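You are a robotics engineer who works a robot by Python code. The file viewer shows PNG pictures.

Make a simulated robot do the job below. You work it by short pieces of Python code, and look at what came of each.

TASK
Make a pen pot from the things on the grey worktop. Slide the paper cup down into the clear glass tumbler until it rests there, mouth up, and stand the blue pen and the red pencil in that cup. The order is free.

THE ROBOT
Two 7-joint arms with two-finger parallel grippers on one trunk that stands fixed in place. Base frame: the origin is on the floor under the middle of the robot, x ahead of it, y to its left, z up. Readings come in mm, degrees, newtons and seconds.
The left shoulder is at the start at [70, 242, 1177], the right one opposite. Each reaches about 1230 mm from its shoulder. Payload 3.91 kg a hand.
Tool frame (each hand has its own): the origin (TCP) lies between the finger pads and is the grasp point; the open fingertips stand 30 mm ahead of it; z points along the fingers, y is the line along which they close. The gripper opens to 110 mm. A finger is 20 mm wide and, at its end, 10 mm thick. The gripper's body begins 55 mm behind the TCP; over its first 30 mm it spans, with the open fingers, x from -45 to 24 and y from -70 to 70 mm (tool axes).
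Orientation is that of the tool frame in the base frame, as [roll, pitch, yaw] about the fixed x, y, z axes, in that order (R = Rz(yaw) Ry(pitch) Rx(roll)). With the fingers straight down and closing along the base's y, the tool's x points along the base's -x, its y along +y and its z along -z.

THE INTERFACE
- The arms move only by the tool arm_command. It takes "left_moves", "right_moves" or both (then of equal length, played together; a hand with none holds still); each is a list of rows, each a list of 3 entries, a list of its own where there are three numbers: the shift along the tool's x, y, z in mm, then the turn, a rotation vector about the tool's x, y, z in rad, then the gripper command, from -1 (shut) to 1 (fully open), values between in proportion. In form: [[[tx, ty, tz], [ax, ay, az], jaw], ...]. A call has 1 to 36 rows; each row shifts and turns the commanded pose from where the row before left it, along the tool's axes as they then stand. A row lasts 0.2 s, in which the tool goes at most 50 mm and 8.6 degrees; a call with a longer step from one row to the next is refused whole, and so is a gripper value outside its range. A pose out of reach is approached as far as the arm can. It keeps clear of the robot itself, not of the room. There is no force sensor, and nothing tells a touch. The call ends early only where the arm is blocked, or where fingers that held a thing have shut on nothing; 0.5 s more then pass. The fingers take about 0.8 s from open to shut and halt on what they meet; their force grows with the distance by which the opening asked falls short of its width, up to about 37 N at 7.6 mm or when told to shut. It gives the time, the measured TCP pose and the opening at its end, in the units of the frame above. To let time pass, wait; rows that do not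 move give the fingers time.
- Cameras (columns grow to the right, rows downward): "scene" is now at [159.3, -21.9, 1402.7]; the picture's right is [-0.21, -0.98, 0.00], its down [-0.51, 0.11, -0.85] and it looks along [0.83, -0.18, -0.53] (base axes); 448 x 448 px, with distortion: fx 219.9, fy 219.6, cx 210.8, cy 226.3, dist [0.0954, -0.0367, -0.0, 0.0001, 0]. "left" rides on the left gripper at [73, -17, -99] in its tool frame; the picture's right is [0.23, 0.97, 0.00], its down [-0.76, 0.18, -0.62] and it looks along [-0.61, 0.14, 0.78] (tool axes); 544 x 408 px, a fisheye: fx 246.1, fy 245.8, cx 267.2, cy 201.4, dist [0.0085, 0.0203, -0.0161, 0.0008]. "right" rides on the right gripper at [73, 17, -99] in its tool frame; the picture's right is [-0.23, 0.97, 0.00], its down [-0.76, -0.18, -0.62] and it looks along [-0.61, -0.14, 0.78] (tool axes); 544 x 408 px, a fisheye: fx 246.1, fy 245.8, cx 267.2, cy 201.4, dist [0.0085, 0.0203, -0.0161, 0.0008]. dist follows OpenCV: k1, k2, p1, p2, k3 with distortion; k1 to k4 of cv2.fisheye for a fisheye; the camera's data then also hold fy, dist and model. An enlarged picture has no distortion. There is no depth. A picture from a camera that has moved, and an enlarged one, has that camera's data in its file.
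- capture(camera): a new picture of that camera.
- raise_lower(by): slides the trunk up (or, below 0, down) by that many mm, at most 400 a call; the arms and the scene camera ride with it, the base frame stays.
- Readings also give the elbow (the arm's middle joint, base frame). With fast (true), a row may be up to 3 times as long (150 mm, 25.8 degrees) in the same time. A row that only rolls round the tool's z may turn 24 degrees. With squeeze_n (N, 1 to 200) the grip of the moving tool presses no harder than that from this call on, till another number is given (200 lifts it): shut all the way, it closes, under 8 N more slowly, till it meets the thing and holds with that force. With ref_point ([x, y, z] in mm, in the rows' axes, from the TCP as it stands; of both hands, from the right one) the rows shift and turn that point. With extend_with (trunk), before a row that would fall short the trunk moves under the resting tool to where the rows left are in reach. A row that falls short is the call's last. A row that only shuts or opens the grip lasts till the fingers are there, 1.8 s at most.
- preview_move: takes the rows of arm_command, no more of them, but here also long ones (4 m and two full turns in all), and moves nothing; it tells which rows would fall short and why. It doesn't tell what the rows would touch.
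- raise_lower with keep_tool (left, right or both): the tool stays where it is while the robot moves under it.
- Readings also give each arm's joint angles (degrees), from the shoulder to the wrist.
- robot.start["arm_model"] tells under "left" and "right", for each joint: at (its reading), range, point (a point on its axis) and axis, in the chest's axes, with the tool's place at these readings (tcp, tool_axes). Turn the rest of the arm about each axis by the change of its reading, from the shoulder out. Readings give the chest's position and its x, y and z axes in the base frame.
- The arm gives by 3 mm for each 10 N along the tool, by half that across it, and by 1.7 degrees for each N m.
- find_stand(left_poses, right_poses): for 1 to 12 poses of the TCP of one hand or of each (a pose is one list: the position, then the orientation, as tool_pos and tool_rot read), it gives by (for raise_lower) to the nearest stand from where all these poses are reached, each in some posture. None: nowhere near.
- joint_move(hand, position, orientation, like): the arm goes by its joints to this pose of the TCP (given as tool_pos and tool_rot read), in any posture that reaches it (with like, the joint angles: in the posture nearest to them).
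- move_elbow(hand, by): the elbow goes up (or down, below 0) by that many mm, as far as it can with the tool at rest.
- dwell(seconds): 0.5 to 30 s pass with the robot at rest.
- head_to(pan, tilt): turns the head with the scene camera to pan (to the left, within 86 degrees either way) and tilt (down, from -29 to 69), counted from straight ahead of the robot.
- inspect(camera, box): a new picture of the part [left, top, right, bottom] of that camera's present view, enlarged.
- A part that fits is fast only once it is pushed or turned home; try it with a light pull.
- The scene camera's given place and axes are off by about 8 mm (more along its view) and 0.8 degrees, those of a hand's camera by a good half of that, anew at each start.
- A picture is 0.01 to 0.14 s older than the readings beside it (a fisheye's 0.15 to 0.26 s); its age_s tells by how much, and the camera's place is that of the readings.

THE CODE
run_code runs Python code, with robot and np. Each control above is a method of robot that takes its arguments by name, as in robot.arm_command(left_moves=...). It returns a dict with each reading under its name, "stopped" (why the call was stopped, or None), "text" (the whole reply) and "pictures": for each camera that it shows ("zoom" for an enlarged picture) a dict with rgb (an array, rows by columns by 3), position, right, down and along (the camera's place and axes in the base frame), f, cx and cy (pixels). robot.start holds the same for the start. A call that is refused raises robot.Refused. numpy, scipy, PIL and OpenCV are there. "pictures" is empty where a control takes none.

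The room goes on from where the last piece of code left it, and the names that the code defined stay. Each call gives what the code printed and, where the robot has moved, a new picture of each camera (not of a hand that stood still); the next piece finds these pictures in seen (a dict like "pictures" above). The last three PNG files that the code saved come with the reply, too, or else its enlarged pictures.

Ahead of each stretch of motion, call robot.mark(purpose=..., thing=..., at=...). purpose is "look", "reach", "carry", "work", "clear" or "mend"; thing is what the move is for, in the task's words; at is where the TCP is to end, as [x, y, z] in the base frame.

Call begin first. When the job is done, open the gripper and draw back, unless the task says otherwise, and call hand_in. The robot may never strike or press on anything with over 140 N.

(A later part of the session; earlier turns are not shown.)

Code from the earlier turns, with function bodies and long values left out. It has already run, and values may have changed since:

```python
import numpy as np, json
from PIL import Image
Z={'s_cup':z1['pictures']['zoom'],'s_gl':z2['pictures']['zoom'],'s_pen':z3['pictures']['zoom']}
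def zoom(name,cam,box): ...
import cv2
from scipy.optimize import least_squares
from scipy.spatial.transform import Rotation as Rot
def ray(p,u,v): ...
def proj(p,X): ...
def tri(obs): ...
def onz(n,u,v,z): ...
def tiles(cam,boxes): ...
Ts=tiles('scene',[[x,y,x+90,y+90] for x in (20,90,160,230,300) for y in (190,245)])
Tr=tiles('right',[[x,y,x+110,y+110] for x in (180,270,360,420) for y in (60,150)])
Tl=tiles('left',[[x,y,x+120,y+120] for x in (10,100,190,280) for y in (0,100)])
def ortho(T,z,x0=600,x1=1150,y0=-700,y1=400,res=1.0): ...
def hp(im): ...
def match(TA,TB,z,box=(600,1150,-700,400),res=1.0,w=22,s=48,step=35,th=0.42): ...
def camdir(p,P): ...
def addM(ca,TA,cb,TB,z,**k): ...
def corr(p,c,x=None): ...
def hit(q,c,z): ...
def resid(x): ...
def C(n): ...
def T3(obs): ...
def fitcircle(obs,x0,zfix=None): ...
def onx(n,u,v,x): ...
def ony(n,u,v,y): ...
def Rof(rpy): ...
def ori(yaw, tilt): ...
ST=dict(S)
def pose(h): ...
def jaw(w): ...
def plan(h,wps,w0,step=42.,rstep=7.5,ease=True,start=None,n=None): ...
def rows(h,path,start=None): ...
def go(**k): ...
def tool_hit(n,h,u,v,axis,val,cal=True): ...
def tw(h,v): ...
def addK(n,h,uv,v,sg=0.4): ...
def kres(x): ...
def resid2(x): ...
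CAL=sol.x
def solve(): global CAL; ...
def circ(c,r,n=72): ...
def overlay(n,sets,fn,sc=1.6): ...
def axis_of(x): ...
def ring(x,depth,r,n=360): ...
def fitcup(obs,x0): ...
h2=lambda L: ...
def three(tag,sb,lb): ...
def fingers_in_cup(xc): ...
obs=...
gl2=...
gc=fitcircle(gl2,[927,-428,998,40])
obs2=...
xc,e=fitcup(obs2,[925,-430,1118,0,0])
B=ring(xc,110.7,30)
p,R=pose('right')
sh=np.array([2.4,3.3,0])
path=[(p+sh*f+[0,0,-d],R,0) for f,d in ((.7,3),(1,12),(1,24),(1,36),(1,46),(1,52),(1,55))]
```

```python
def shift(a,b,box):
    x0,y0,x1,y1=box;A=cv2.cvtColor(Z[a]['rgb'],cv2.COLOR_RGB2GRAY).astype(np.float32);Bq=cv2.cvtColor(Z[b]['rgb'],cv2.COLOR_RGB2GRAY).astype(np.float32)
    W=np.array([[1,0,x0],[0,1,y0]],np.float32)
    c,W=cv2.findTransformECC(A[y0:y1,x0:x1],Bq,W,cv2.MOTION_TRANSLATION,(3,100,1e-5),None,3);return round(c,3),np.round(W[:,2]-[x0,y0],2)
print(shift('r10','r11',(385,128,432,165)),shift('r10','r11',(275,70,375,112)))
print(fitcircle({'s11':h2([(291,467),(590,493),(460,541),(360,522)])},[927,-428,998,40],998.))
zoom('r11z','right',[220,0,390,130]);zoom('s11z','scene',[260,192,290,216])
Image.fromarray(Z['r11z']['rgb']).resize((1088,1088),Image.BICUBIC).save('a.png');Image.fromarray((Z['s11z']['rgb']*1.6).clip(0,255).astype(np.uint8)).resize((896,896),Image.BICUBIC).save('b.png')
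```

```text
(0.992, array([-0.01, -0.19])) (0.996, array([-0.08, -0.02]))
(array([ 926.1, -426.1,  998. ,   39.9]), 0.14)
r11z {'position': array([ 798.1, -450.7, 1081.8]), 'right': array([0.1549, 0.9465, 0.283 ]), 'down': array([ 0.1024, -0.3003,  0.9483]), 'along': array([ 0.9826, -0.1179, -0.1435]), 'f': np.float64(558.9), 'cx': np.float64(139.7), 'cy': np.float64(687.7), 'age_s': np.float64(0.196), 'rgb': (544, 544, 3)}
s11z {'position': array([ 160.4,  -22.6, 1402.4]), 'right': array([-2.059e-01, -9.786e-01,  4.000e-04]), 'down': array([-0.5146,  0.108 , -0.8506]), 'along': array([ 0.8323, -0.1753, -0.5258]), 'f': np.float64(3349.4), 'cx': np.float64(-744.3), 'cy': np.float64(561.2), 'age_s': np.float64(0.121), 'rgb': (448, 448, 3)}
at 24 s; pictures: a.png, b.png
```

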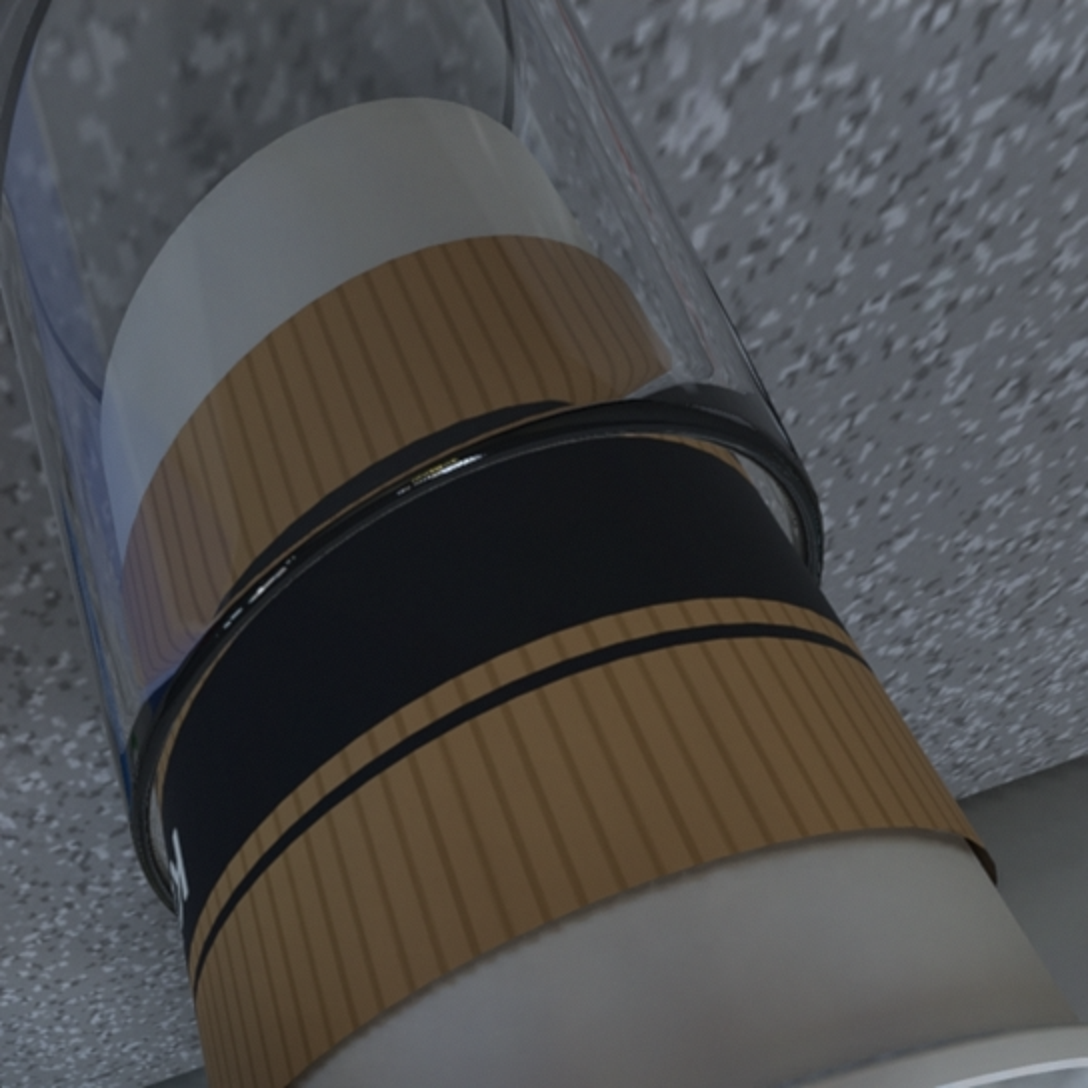

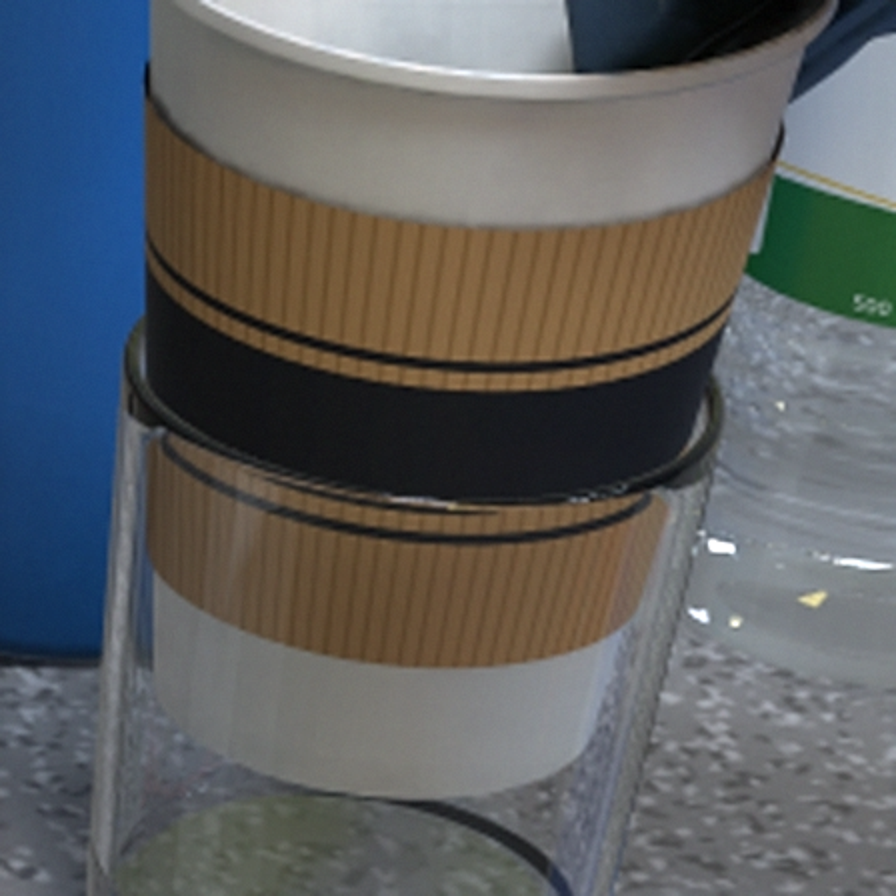

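```python
p,R=pose('right')
path=[(p+[0,0,-d],R,0) for d in (3,6,9)]
r=go(right_moves=rows('right',path));print(path[-1][0])
three('12',[245,170,305,230],[0,85,60,175])
print(shift('r11','r12',(385,128,432,165)),shift('r11','r12',(275,85,375,125)))
zoom('r12z','right',[220,0,390,130]);Image.fromarray(Z['r12z']['rgb']).resize((1088,1088),Image.BICUBIC).save('a.png')
```

```text
t: 24.4
left_tool_pos: [759.4, 206.1, 1275.8]
left_tool_rot: [179.9, -0.1, 180.0]
left_width: 110.1
left_joint angles: [98.1, 41.7, -68.5, 97.9, -79.8, 115.4, -120.3]
left_elbow: [491.4, 576.3, 1251.0]
right_tool_pos: [919.0, -464.3, 1058.8]
right_tool_rot: [169.5, 44.5, 173.0]
right_width: 9.5
right_joint angles: [94.7, 64.9, -93.8, 97.2, 68.8, -49.3, 43.4]
right_elbow: [333.8, -717.7, 1195.7]
right joints allow a turn about the tool's z of: [130.0, -220.0]
trunk travel left (down, up): [-622.0, 318.0]
chest position: [8.6, -2.7, 1176.1]
chest axes: [[1.0, -0.0001, -0.0084], [0.0001, 1.0, 0.0014], [0.0084, -0.0014, 1.0]]
head pan, tilt: [-11.9, 31.2]
[ 919.  -465.3 1052.2]
(0.991, array([0.26, 0.81])) (0.997, array([0.64, 0.47]))
r12z {'position': array([ 796.6, -451.6, 1077.8]), 'right': array([0.1516, 0.9466, 0.2847]), 'down': array([ 0.0972, -0.3009,  0.9487]), 'along': array([ 0.9836, -0.1162, -0.1376]), 'f': np.float64(558.9), 'cx': np.float64(139.7), 'cy': np.float64(687.7), 'age_s': np.float64(0.209), 'rgb': (544, 544, 3)}
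at 24 s; pictures: scene, right, b.png, c.png, a.png
```

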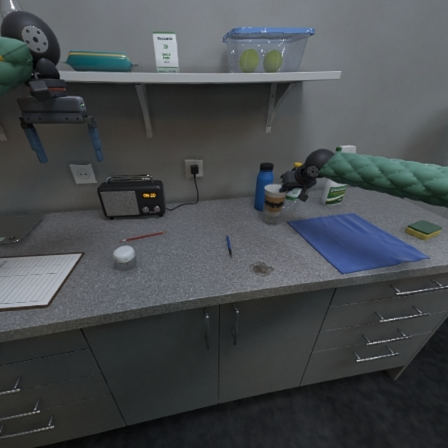

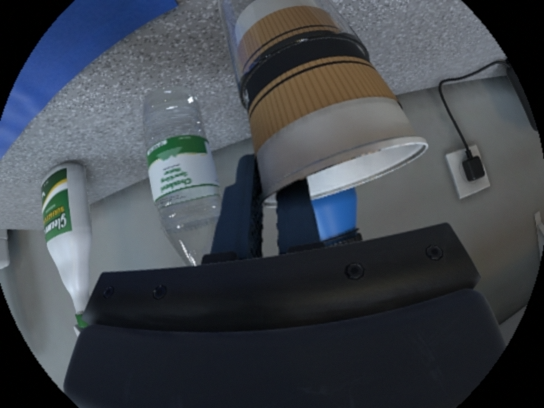

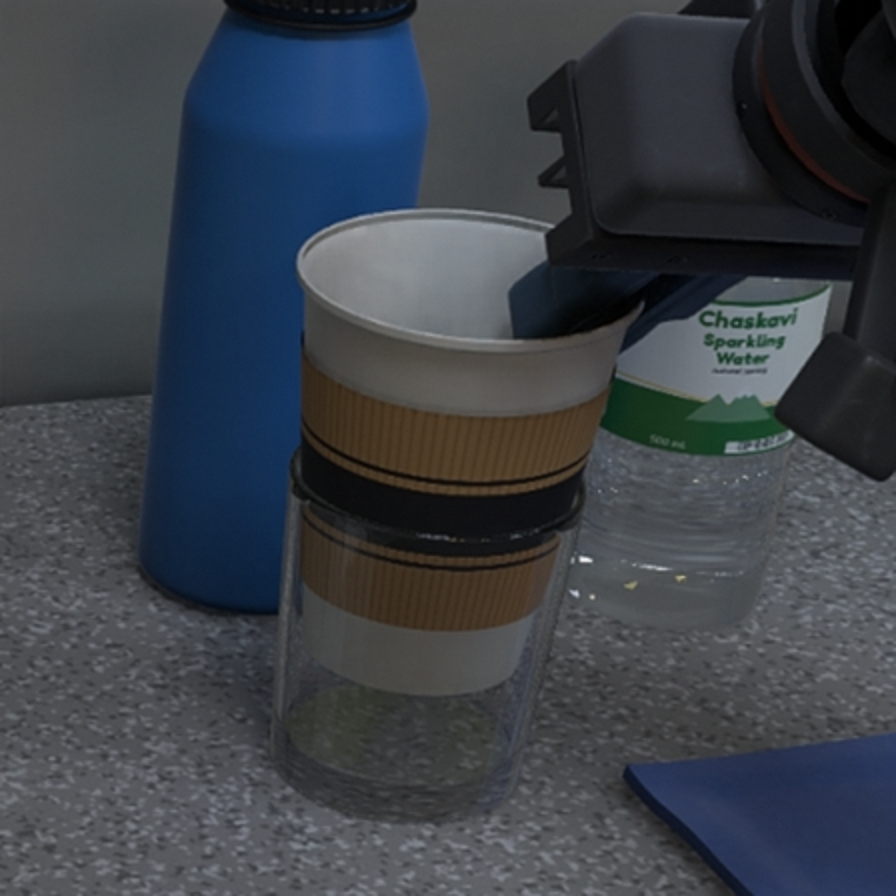

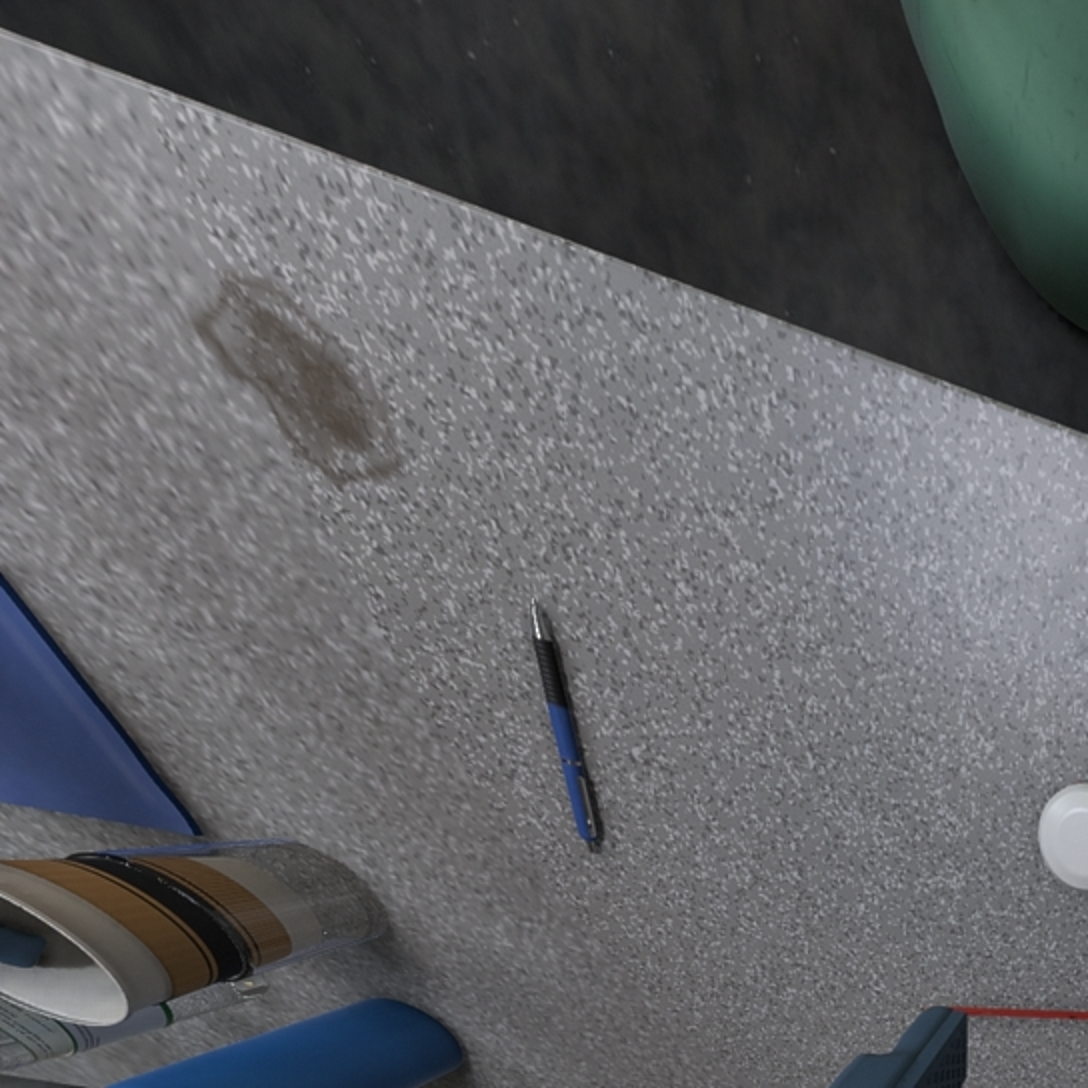

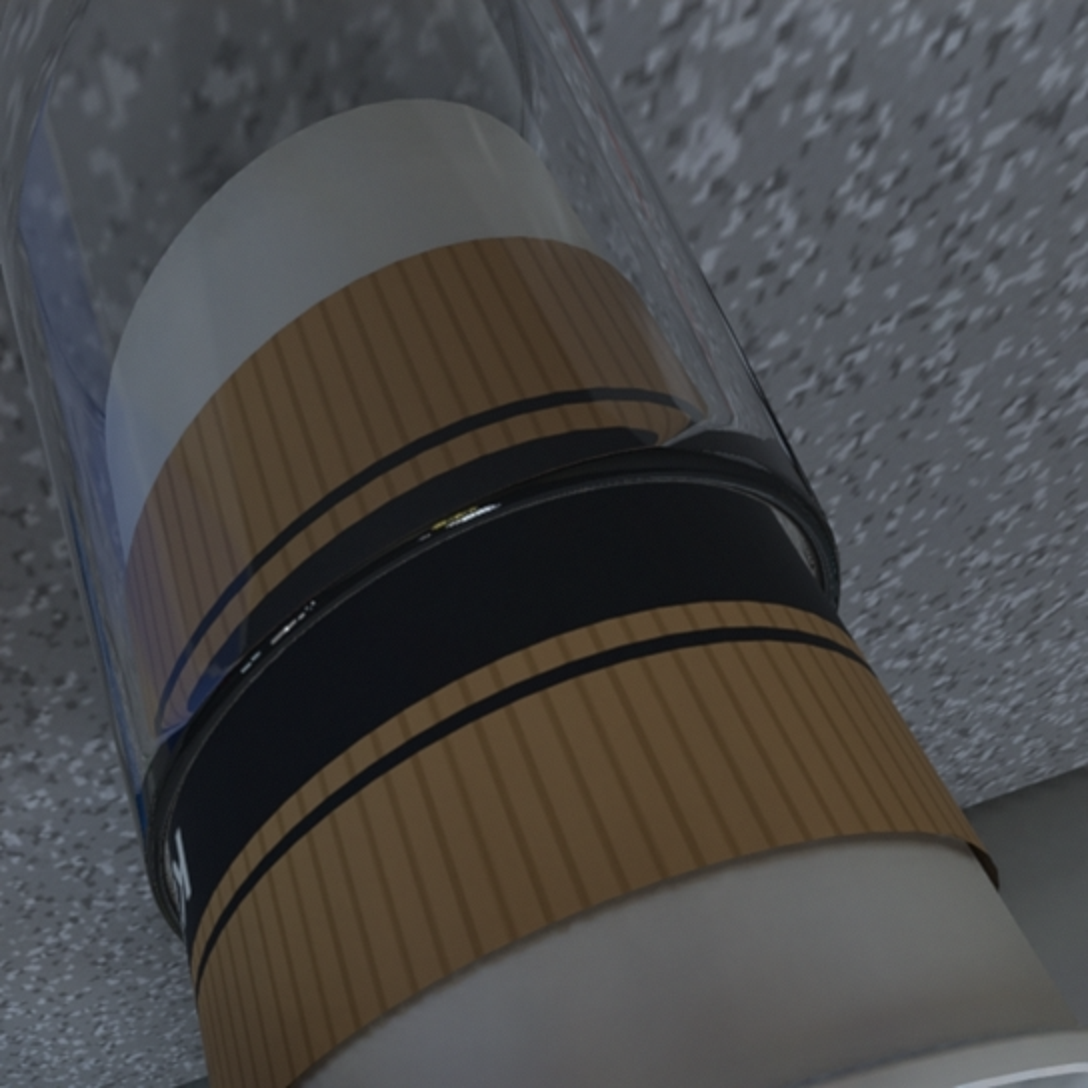

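```python
Tp=tiles('left',[[50,25,110,105]]);Tq=tiles('scene',[[208,226,250,264]])
o1=ortho([corr(t,'left') for t in Tp],912.5,690,870,-245,-155,0.25);o2=ortho([corr(t,'scene') for t in Tq],912.5,690,870,-245,-155,0.25);o3=ortho([C('r_pen')],912.5,690,870,-245,-155,0.25)
Image.fromarray((np.hstack([o1,o2,o3])*1.4).clip(0,255).astype(np.uint8)).save('a.png')
ptip=T3([('s_pen',159.5,246),('r_pen',294.5,259),('l_pen',262,292.5)]);pend=T3([('s_pen',136.8,125),('r_pen',266.5,495),('l_pen',290,416)]);print(ptip,pend)
qer=T3([('s_cup',87,140.5),('r_cup',267,417.5),('l_pencil',442,327)]);qtip=T3([('s_cup',293.5,98.5),('l_pencil',55,312),('r_cup3',580/1.6,806/1.6)]);print(qer,qtip)
p,R=pose('right')
for al in (25,35):
    Rp=ori(-8,-al)
    pr=robot.preview_move(right_moves=rows('right',[(p+[-30,0,50],R,24),([830,-210,1010],Rp,30),([810,-206,940],Rp,30),([810,-206,1020],Rp,0),([905,-422,1190],ori(-8,85-al),0),([905,-422,1060],ori(-8,85-al),0)]))
    print(al,pr['text'])
```

```text
(array([ 709.8, -192.4,  909.6]), [0.7, 0.6, 0.2]) (array([ 849.4, -211.3,  912.3]), [0.8, 0.3, 0.8])
(array([888.3, 193.1, 912.3]), [1.1, 1.0, 0.1]) (array([921.6,  21.2, 910.4]), [0.1, 0.4, 0.4])
25 every row is in reach
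35 every row is in reach
at 24 s; pictures: scene, a.png
```

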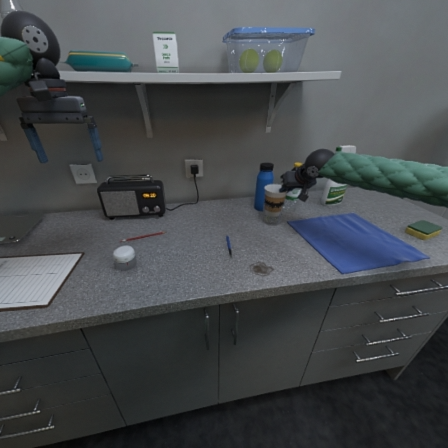

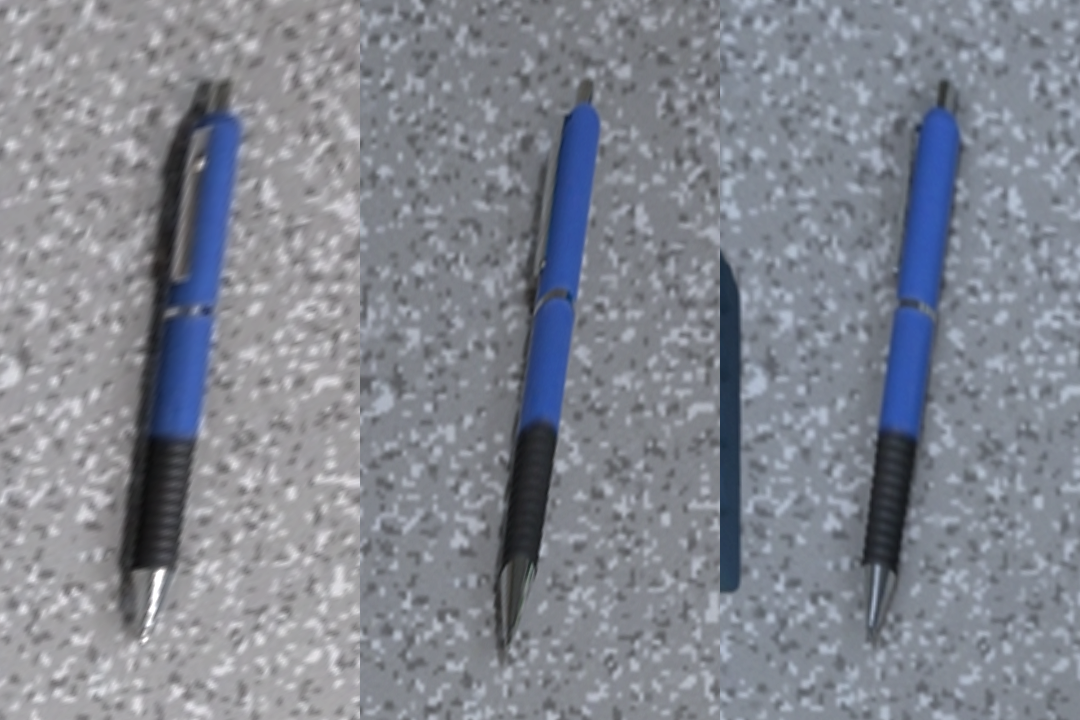

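```python
ZT=907.
pa,pb=ptip[0].copy(),pend[0].copy();pd=(pb-pa)*[1,1,0];pd/=np.linalg.norm(pd);pyaw=np.degrees(np.arctan2(pd[1],pd[0]))
Rp=ori(pyaw,-30);corner=pa+86*pd;corner[2]=ZT+1
gp=corner-Rp.apply([-10,0,30]);print(pyaw,gp)
p,R=pose('right');up=p+[-22,0,54]
robot.mark(purpose='clear',thing='paper cup',at=up.tolist())
path=[(p+[0,0,2],R,28),(p+[0,0,2],R,28),(p+[-5,0,14],R,28),(p+[-14,0,36],R,28),(up,R,28)]
r=go(right_moves=rows('right',path),squeeze_n=10)
Z['s13']=robot.inspect(camera='scene',box=[245,170,305,230])['pictures']['zoom']
ok=shift('s12','s13',(150,170,290,330));print(ok)
if r['stopped'] is None and ok[0]>0.9 and abs(ok[1]).max()<6:
    robot.mark(purpose='reach',thing='blue pen',at=gp.tolist())
    path=plan('right',[([835,-380,1115],ori(-3,22),32),(gp+[6,-1,45],Rp,36)],28)
    r=go(right_moves=rows('right',path));print(path[-1][0])
    Z['s14']=robot.inspect(camera='scene',box=[245,170,305,230])['pictures']['zoom']
```

```text
-7.710213083282473 [ 801.30493008 -204.78856145  938.98076211]
t: 25.9
left_tool_pos: [759.5, 205.2, 1275.5]
left_tool_rot: [179.9, -0.1, -179.9]
left_width: 110.1
left_joint angles: [98.0, 41.8, -68.5, 98.1, -79.8, 115.3, -120.3]
left_elbow: [488.3, 574.9, 1254.3]
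right_tool_pos: [898.2, -465.5, 1106.7]
right_tool_rot: [170.0, 44.3, 172.8]
right_width: 28.3
right_joint angles: [97.8, 66.6, -92.5, 100.1, 70.6, -53.9, 43.4]
right_elbow: [316.5, -723.0, 1213.6]
right joints allow a turn about the tool's z of: [130.0, -220.0]
trunk travel left (down, up): [-622.0, 318.0]
chest position: [11.0, -1.9, 1178.6]
chest axes: [[1.0, 0.0002, -0.0095], [-0.0001, 1.0, 0.0017], [0.0095, -0.0017, 1.0]]
head pan, tilt: [-11.9, 31.2]
(0.98, array([-0.21,  3.3 ]))
t: 29.5
left_tool_pos: [760.4, 207.1, 1275.0]
left_tool_rot: [179.9, -0.1, 180.0]
left_width: 110.1
left_joint angles: [98.3, 41.7, -68.4, 98.2, -79.6, 115.5, -120.0]
left_elbow: [485.3, 578.2, 1249.4]
right_tool_pos: [805.8, -205.6, 983.9]
right_tool_rot: [-180.0, -29.9, 172.7]
right_width: 35.4
right_joint angles: [93.7, 38.5, -97.5, 84.9, 117.1, -102.4, 54.9]
right_elbow: [513.7, -548.8, 1200.5]
right joints allow a turn about the tool's z of: [130.0, -230.0]
trunk travel left (down, up): [-622.0, 318.0]
chest position: [12.9, -0.2, 1174.5]
chest axes: [[0.9999, 0.0001, -0.0109], [-0.0001, 1.0, 0.0], [0.0109, 0.0, 0.9999]]
head pan, tilt: [-11.9, 31.2]
[ 807.30493008 -205.78856145  983.98076211]
at 29 s; pictures: scene, right, 116_zoom.png, 118_zoom.png
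```

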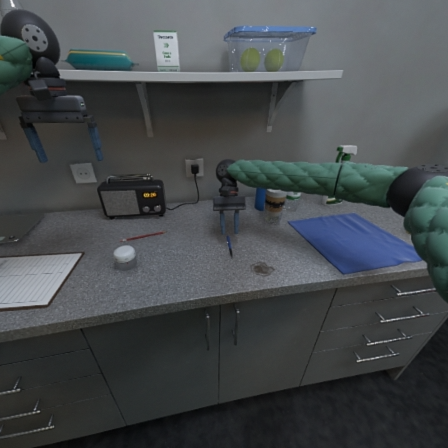

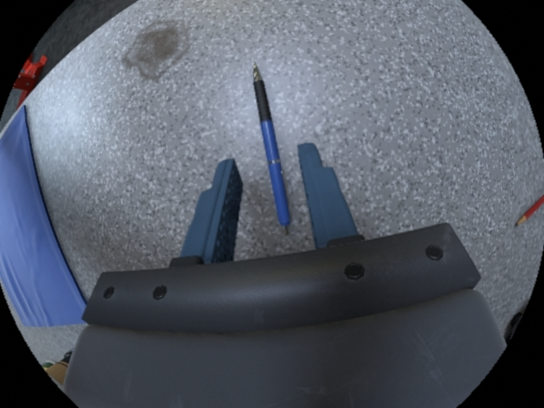

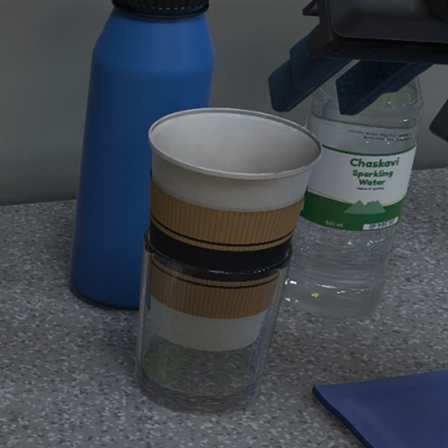

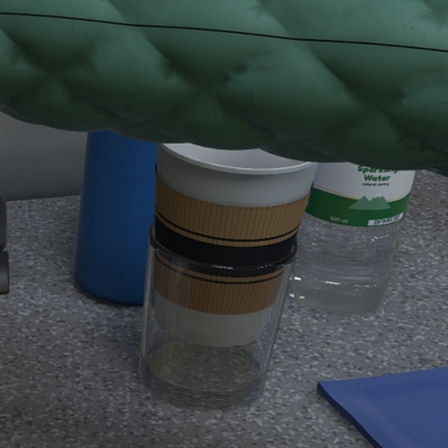

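```python
def locate(h,T,ref,refc,box):
    Tc=[corr(t,h) for t in T];Rf=[corr(t,refc) for t in ref];z=CAL[18]
    m=match(Tc,Rf,z,box=box,res=1.0,w=16,s=14,step=20,th=.45)
    PA=np.array([x[0] for x in m]);PB=np.array([x[1] for x in m]);H,inl=cv2.findHomography(PA[:,:2],PB[:,:2],cv2.RANSAC,.8);inl=inl[:,0]>0
    PA,PB=PA[inl],PB[inl];o=Tc[0]['position'];D=PA-o
    def f(x):
        d=Rot.from_rotvec(np.radians(x[3:])).apply(D);oo=o+x[:3];return ((oo+d*((z-oo[2])/d[:,2])[:,None])-PB)[:,:2].ravel()
    s=least_squares(f,np.zeros(6));print(len(PA),np.round(s.x,2),round(s.fun.std(),2))
    return lambda P:o+s.x[:3]+Rot.from_rotvec(np.radians(s.x[3:])).apply(np.array(P)-o)
Tr3=tiles('right',[[x,y,x+130,y+130] for x in (70,180,290,390) for y in (10,120)])
for ref,c in ((Tr,'right'),(Tl,'left'),(Ts,'scene')):
    F=locate('right',Tr3,ref,c,(620,920,-420,0));cn=tw('right',[-10,0,30]);print(np.round(cn,1),np.round(F(cn),1),'height',round(F(cn)[2]-CAL[18],1))
zoom('r15','right',[190,55,370,240]);zoom('s15','scene',[205,215,255,262]);zoom('l15','left',[35,20,125,120])
for n,f in (('r15','a.png'),('s15','b.png'),('l15','c.png')):
    overlay(n,[[tw('right',[sx,sy*17.7,30]) for sx in (-10,10) for sy in (-1,1)],np.linspace(pa,pb,15)],f)
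```

```text
110 [ 3.24  0.12  1.26  0.01  0.1  -0.03] 0.08
[ 799.6 -204.8  952.9] [ 802.6 -204.7  954.2] height 47.6
124 [ 3.46 -0.17  1.41  0.05  0.1  -0.03] 0.06
[ 799.6 -204.8  952.9] [ 802.8 -204.9  954.3] height 47.7
139 [ 3.52 -0.03  1.35  0.02  0.13 -0.03] 0.06
[ 799.6 -204.8  952.9] [ 802.7 -204.8  954.2] height 47.7
r15 {'position': array([ 793.3, -186.7, 1105.5]), 'right': array([ 0.3189,  0.941 , -0.113 ]), 'down': array([ 0.9404, -0.2993,  0.1618]), 'along': array([ 0.1184, -0.1578, -0.9804]), 'f': np.float64(611.9), 'cx': np.float64(230.0), 'cy': np.float64(441.0), 'age_s': np.float64(0.201), 'rgb': (544, 544, 3)}
s15 {'position': array([ 162.2,  -20.3, 1402.3]), 'right': array([-0.2058, -0.9786,  0.0023]), 'down': array([-0.5158,  0.1065, -0.8501]), 'along': array([ 0.8317, -0.1761, -0.5266]), 'f': np.float64(1976.6), 'cx': np.float64(52.1), 'cy': np.float64(114.5), 'age_s': np.float64(0.126), 'rgb': (448, 448, 3)}
l15 {'position': array([ 687.7,  190. , 1372.6]), 'right': array([-0.228 ,  0.9737,  0.0016]), 'down': array([0.7625, 0.1775, 0.6221]), 'along': array([ 0.6053,  0.1431, -0.783 ]), 'f': np.float64(309.6), 'cx': np.float64(663.7), 'cy': np.float64(663.7), 'age_s': np.float64(0.188), 'rgb': (544, 544, 3)}
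at 29 s; pictures: a.png, b.png, c.png
```

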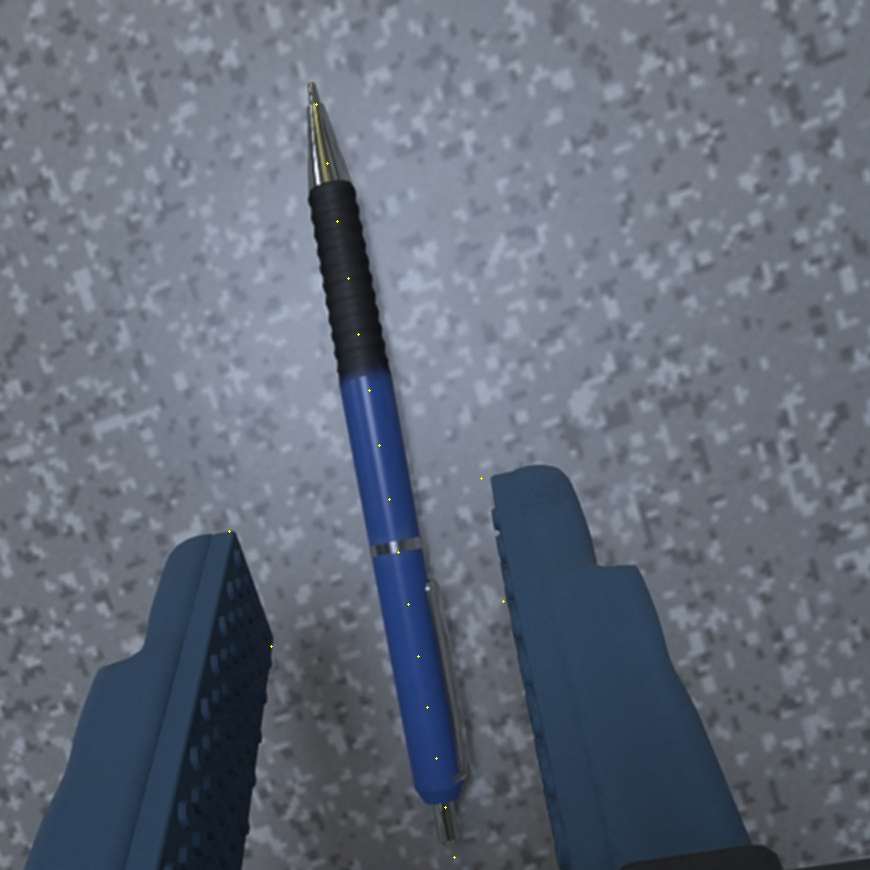

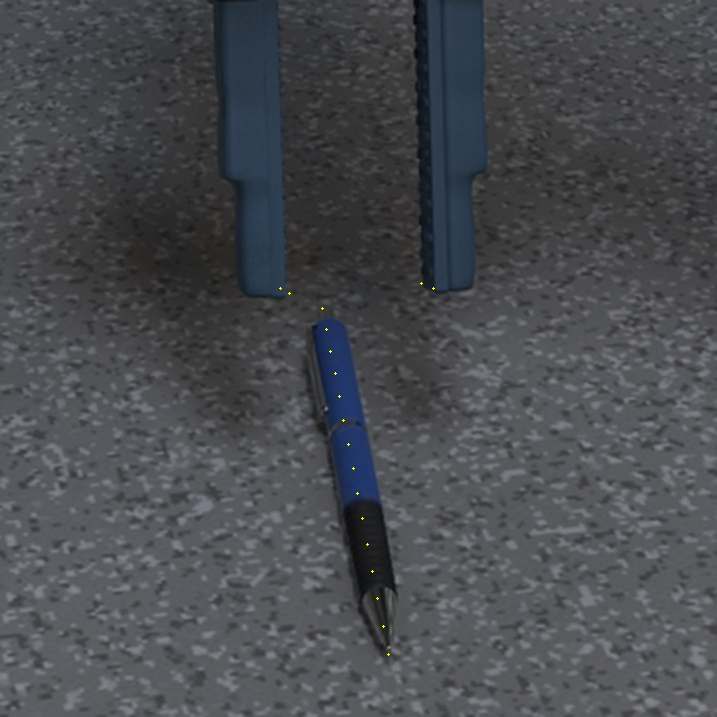

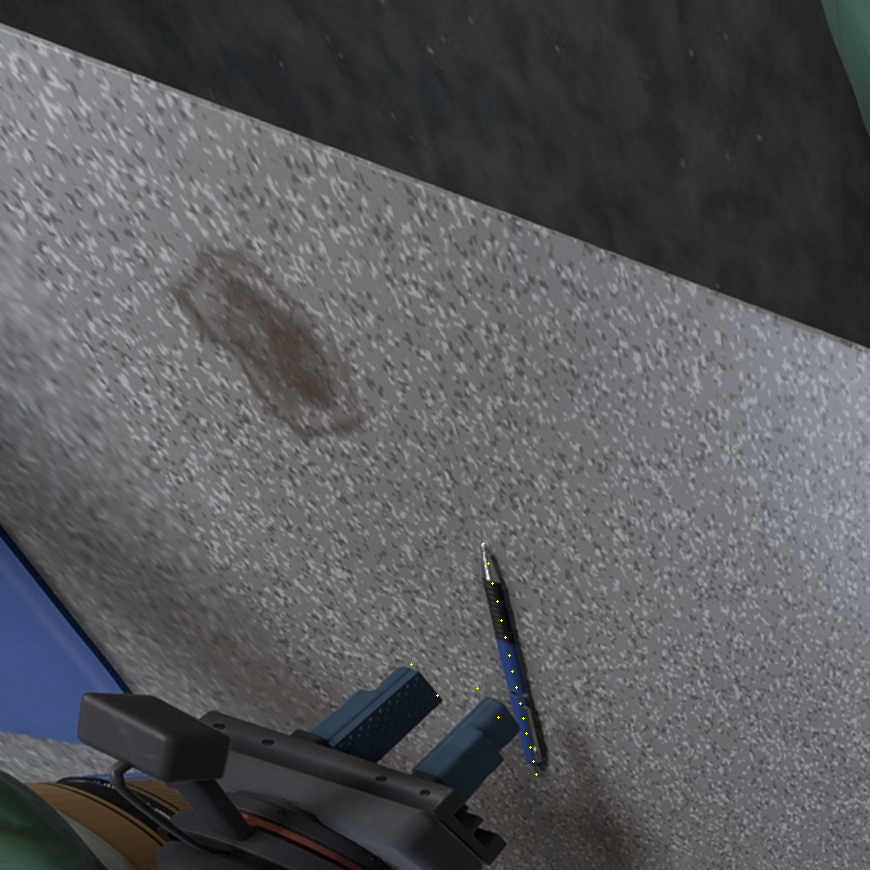

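```python
def Fc(q,F):
    q=dict(q);o=q['position'];o2=F(o)
    for k in('right','down','along'):q[k]=F(o+q[k])-o2
    q['position']=o2;return q
k=lambda u,v:((u+.5)/1.6-.5,(v+.5)/1.6-.5)
cr=Fc(C('r15'),F)
print(tri([(C('l15'),*k(413,669)),(C('s15'),*k(433,292)),(cr,*k(233,531))]),F(tw('right',[10,-17.7,30])))
print(tri([(C('l15'),*k(442,700)),(C('s15'),*k(423,286)),(cr,*k(273,641))]),F(tw('right',[-10,-17.7,30])))
print('ring',tri([(C('s15'),*k(344,429)),(cr,*k(396,547))]),'clip start',onz(cr,*k(431,579),912.5),'tip',onz(cr,*k(311,82),911.5),'end',onz(cr,*k(448,841),911.5))
```

```text
(array([ 782.8, -221.1,  960.7]), [1.0, 0.6, 0.7]) [ 783.30840822 -220.12739071  964.24223612]
(array([ 800.2, -223.3,  949.9]), [0.3, 0.6, 0.5]) [ 800.48176797 -222.33498336  954.23212874]
ring (array([ 791.8, -202.8,  914.3]), [0.3, 0.3]) clip start [ 799.5 -198.9  912.5] tip [ 709.3 -191.9  911.5] end [ 849.7 -211.8  911.5]
at 29 s; pictures: none, as the robot has not moved
```

```python
def align(n,ref,refc,box,w=12,step=12):
    q=C(n);z=CAL[18]
    m=match([q],[corr(t,refc) for t in ref],z,box=box,res=1.0,w=w,s=10,step=step,th=.5)
    PA=np.array([x[0] for x in m]);PB=np.array([x[1] for x in m]);d=PB-PA;inl=np.linalg.norm(d-np.median(d,0),axis=1)<1.2
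    PA,PB=PA[inl],PB[inl];print(n,len(PA),np.round(d[inl].mean(0),2),np.round(d[inl].std(0),2))
    o=q['position']
    def f(x):
        dd=Rot.from_rotvec(np.radians(x[3:])).apply(PA-o);oo=o+x[:3];return np.r_[((oo+dd*((z-oo[2])/dd[:,2])[:,None])-PB)[:,:2].ravel()/.2,x[:3]/2,x[3:]/.15]
    x=least_squares(f,np.zeros(6)).x
    return Fc(q,lambda P:o+x[:3]+Rot.from_rotvec(np.radians(x[3:])).apply(np.array(P)-o))
cs=align('s15',Ts,'scene',(680,960,-330,-90));cl=align('l15',Tl,'left',(620,900,-350,-50),16,20)
print(tri([(cl,*k(413,669)),(cs,*k(433,292)),(cr,*k(233,531))]),F(tw('right',[10,-17.7,30])))
print(tri([(cl,*k(442,700)),(cs,*k(423,286)),(cr,*k(273,641))]),F(tw('right',[-10,-17.7,30])))
print('ring',tri([(cs,*k(344,429)),(cr,*k(396,547))]),'tip',tri([(cs,*k(388,655)),(cr,*k(311,82)),(cl,*k(483,543))]))
```

```text
s15 182 [0.22 0.29 0.  ] [0.06 0.09 0.  ]
l15 98 [-0.68 -0.55  0.  ] [0.04 0.16 0.  ]
(array([ 782.5, -220.9,  961.2]), [1.2, 0.7, 0.8]) [ 783.30840822 -220.12739071  964.24223612]
(array([ 799.9, -223.1,  950.4]), [0.1, 0.3, 0.4]) [ 800.48176797 -222.33498336  954.23212874]
ring (array([ 791.8, -202.7,  914.5]), [0.5, 0.5]) tip (array([ 709. , -192. ,  910.6]), [0.4, 0.1, 0.4])
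at 29 s; pictures: none, as the robot has not moved
```

```python
p,R=pose('right');d=-7.8*pd+np.array([0,.6,-43.3])
robot.mark(purpose='reach',thing='blue pen',at=(p+d).tolist())
path=[(p+d*f,R,w) for f,w in ((.3,32),(.65,28),(.9,26),(1,26))]+[(p+d,R,0)]
r=go(right_moves=rows('right',path),squeeze_n=10);print(p+d)
zoom('r16','right',[170,20,370,260]);zoom('s16','scene',[208,222,250,260]);zoom('l16','left',[45,20,115,110])
```

```text
t: 32.0
left_tool_pos: [760.3, 207.4, 1275.0]
left_tool_rot: [179.9, -0.1, -179.9]
left_width: 110.1
left_joint angles: [98.3, 41.7, -68.4, 98.2, -79.6, 115.5, -120.1]
left_elbow: [485.3, 578.2, 1249.4]
right_tool_pos: [799.6, -204.0, 941.3]
right_tool_rot: [-180.0, -30.0, 172.7]
right_width: 9.0
right_joint angles: [91.5, 38.6, -98.9, 85.7, 115.6, -99.6, 54.5]
right_elbow: [515.3, -549.0, 1182.3]
right joints allow a turn about the tool's z of: [130.0, -230.0]
trunk travel left (down, up): [-622.0, 318.0]
chest position: [12.6, 0.0, 1174.0]
chest axes: [[0.9999, 0.0001, -0.0107], [-0.0001, 1.0, -0.0002], [0.0107, 0.0002, 0.9999]]
head pan, tilt: [-11.9, 31.2]
[ 798.07051745 -203.95352994  940.6       ]
r16 {'position': array([ 786.5, -186.4, 1062.3]), 'right': array([ 0.3162,  0.9417, -0.1146]), 'down': array([ 0.9415, -0.2968,  0.1596]), 'along': array([ 0.1162, -0.1584, -0.9805]), 'f': np.float64(443.4), 'cx': np.float64(264.2), 'cy': np.float64(429.6), 'age_s': np.float64(0.205), 'rgb': (544, 544, 3)}
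s16 {'position': array([ 161.9,  -20. , 1401.8]), 'right': array([-0.2058, -0.9786,  0.0024]), 'down': array([-0.5156,  0.1063, -0.8502]), 'along': array([ 0.8318, -0.1762, -0.5264]), 'f': np.float64(2355.0), 'cx': np.float64(29.7), 'cy': np.float64(66.9), 'age_s': np.float64(0.097), 'rgb': (448, 448, 3)}
l16 {'position': array([ 687.6,  190.3, 1372.6]), 'right': array([-0.2281,  0.9736,  0.0014]), 'down': array([0.7624, 0.1778, 0.6221]), 'along': array([ 0.6054,  0.143 , -0.7829]), 'f': np.float64(320.8), 'cx': np.float64(687.8), 'cy': np.float64(687.8), 'age_s': np.float64(0.192), 'rgb': (544, 544, 3)}
at 32 s; pictures: scene, right, 132_zoom.png, 133_zoom.png, 134_zoom.png
```

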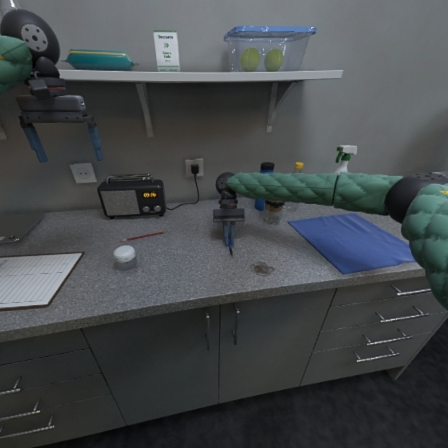

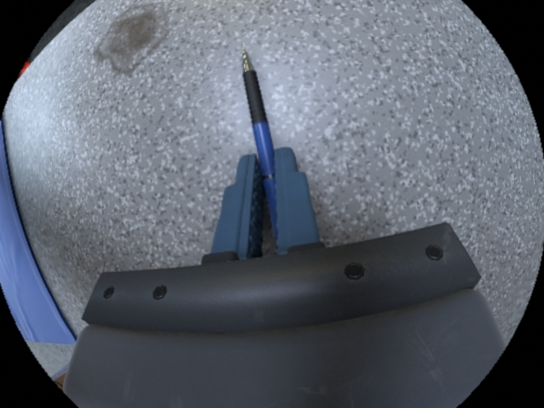

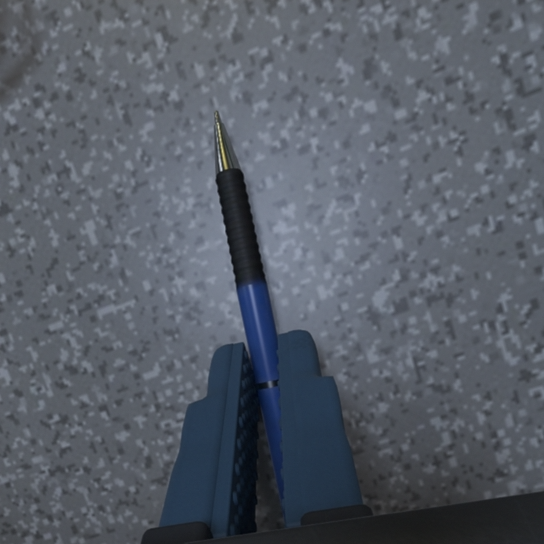

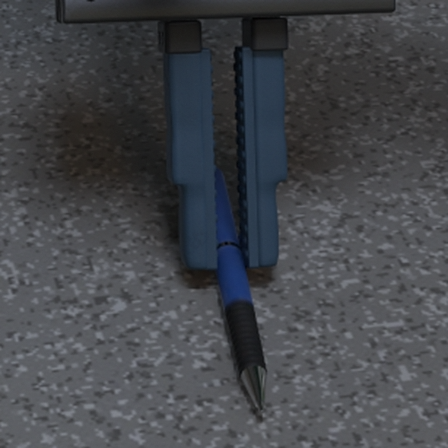

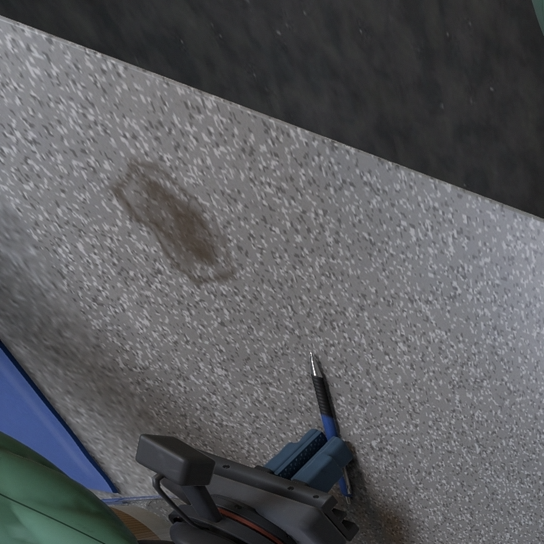

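```python
p,R=pose('right')
tipT=R.inv().apply(np.array([709.2-3,-192,911.5+1.5])-p);dirT=R.inv().apply(pd);print(tipT,dirT)
print(fitcircle({'s13':[(148,134),(322,152),(218,107),(255,177),(185,164),(285,117)]},[926,-425,1056,45],1056.))
CUP=np.array([926.,-425.3,1056.]);FLOOR=CUP[2]-105
Rd=ori(pyaw,45);ud=Rd.apply(dirT);print(ud)
tipF=np.array([CUP[0],CUP[1],FLOOR+4])-3*pd;endP=tipF-Rd.apply(tipT);abv=endP+[0,0,118]
print(endP,abv)
robot.mark(purpose='carry',thing='blue pen',at=endP.tolist())
r=go(right_moves=rows('right',[(p+[0,0,z],R,0) for z in (8,26,45)]))
Z['r17']=robot.inspect(camera='right',box=[170,20,370,260])['pictures']['zoom']
def blue(n):
    a=Z[n]['rgb'].astype(int);m=(a[...,2]>a[...,1]+38)&(a[...,2]>a[...,0]+50);m[340:]=0;return m.sum(),np.argwhere(m).mean(0) if m.any() else np.zeros(2)
b0,b1=blue('r16'),blue('r17');print(b0,b1)
if ST['right_width']>7 and np.linalg.norm(b0[1]-b1[1])<8:
    path=plan('right',[([812,-235,1095],ori(pyaw,-8),0),([880,-355,1182],ori(pyaw,32),0),(abv,Rd,0)],0,step=38,rstep=7)
    print([np.round(q+Q.apply(tipT)) for q,Q,w in path])
    r=go(right_moves=rows('right',path))
    three('18',[240,150,310,220],[0,85,60,175])
```

```text
[6.74016345e+01 3.48988677e-02 7.15923770e+01] [-0.86600321 -0.00715951 -0.49998719]
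(array([ 930.2, -428.5, 1056. ,   47.1]), 1.59)
[ 0.25551203 -0.04181779  0.96590107]
[ 920.08592781 -424.53452983 1053.2836081 ] [ 920.08592781 -424.53452983 1171.2836081 ]
t: 33.1
left_tool_pos: [760.4, 207.5, 1275.0]
left_tool_rot: [179.9, -0.1, -179.9]
left_width: 110.1
left_joint angles: [98.3, 41.7, -68.4, 98.1, -79.7, 115.5, -120.1]
left_elbow: [485.3, 578.2, 1249.4]
right_tool_pos: [798.1, -204.1, 985.0]
right_tool_rot: [-180.0, -30.0, 172.7]
right_width: 9.0
right_joint angles: [94.3, 38.8, -98.4, 86.1, 117.8, -101.8, 55.5]
right_elbow: [515.8, -554.5, 1208.8]
right joints allow a turn about the tool's z of: [130.0, -230.0]
trunk travel left (down, up): [-622.0, 318.0]
chest position: [12.6, 0.0, 1174.3]
chest axes: [[0.9999, 0.0, -0.0107], [0.0, 1.0, -0.0002], [0.0107, 0.0002, 0.9999]]
head pan, tilt: [-11.9, 31.2]
(np.int64(1465), array([312.67167235, 255.74812287])) (np.int64(1428), array([312.78221289, 255.74019608]))
[array([ 708., -195.,  971.]), array([ 715., -203.,  996.]), array([ 725., -214., 1019.]), array([ 737., -226., 1035.]), array([ 752., -241., 1047.]), array([ 770., -260., 1060.]), array([ 791., -281., 1071.]), array([ 814., -304., 1080.]), array([ 838., -328., 1085.]), array([ 863., -355., 1085.]), array([ 891., -387., 1081.]), array([ 912., -412., 1076.]), array([ 923., -425., 1073.])]
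t: 36.8
left_tool_pos: [760.6, 205.6, 1274.6]
left_tool_rot: [179.9, -0.1, -179.9]
left_width: 110.1
left_joint angles: [98.1, 41.7, -68.5, 98.1, -79.7, 115.4, -120.2]
left_elbow: [485.3, 578.2, 1249.4]
right_tool_pos: [918.5, -422.8, 1173.3]
right_tool_rot: [-179.8, 45.1, 172.6]
right_width: 9.0
right_joint angles: [105.7, 59.4, -96.1, 98.7, 63.9, -65.7, 52.8]
right_elbow: [364.2, -688.5, 1257.1]
right joints allow a turn about the tool's z of: [120.0, -230.0]
trunk travel left (down, up): [-622.0, 318.0]
chest position: [11.3, -1.3, 1176.3]
chest axes: [[1.0, -0.0001, -0.01], [0.0001, 1.0, 0.0011], [0.01, -0.0011, 0.9999]]
head pan, tilt: [-11.9, 31.2]
at 37 s; pictures: scene, right, a.png, b.png, c.png
```

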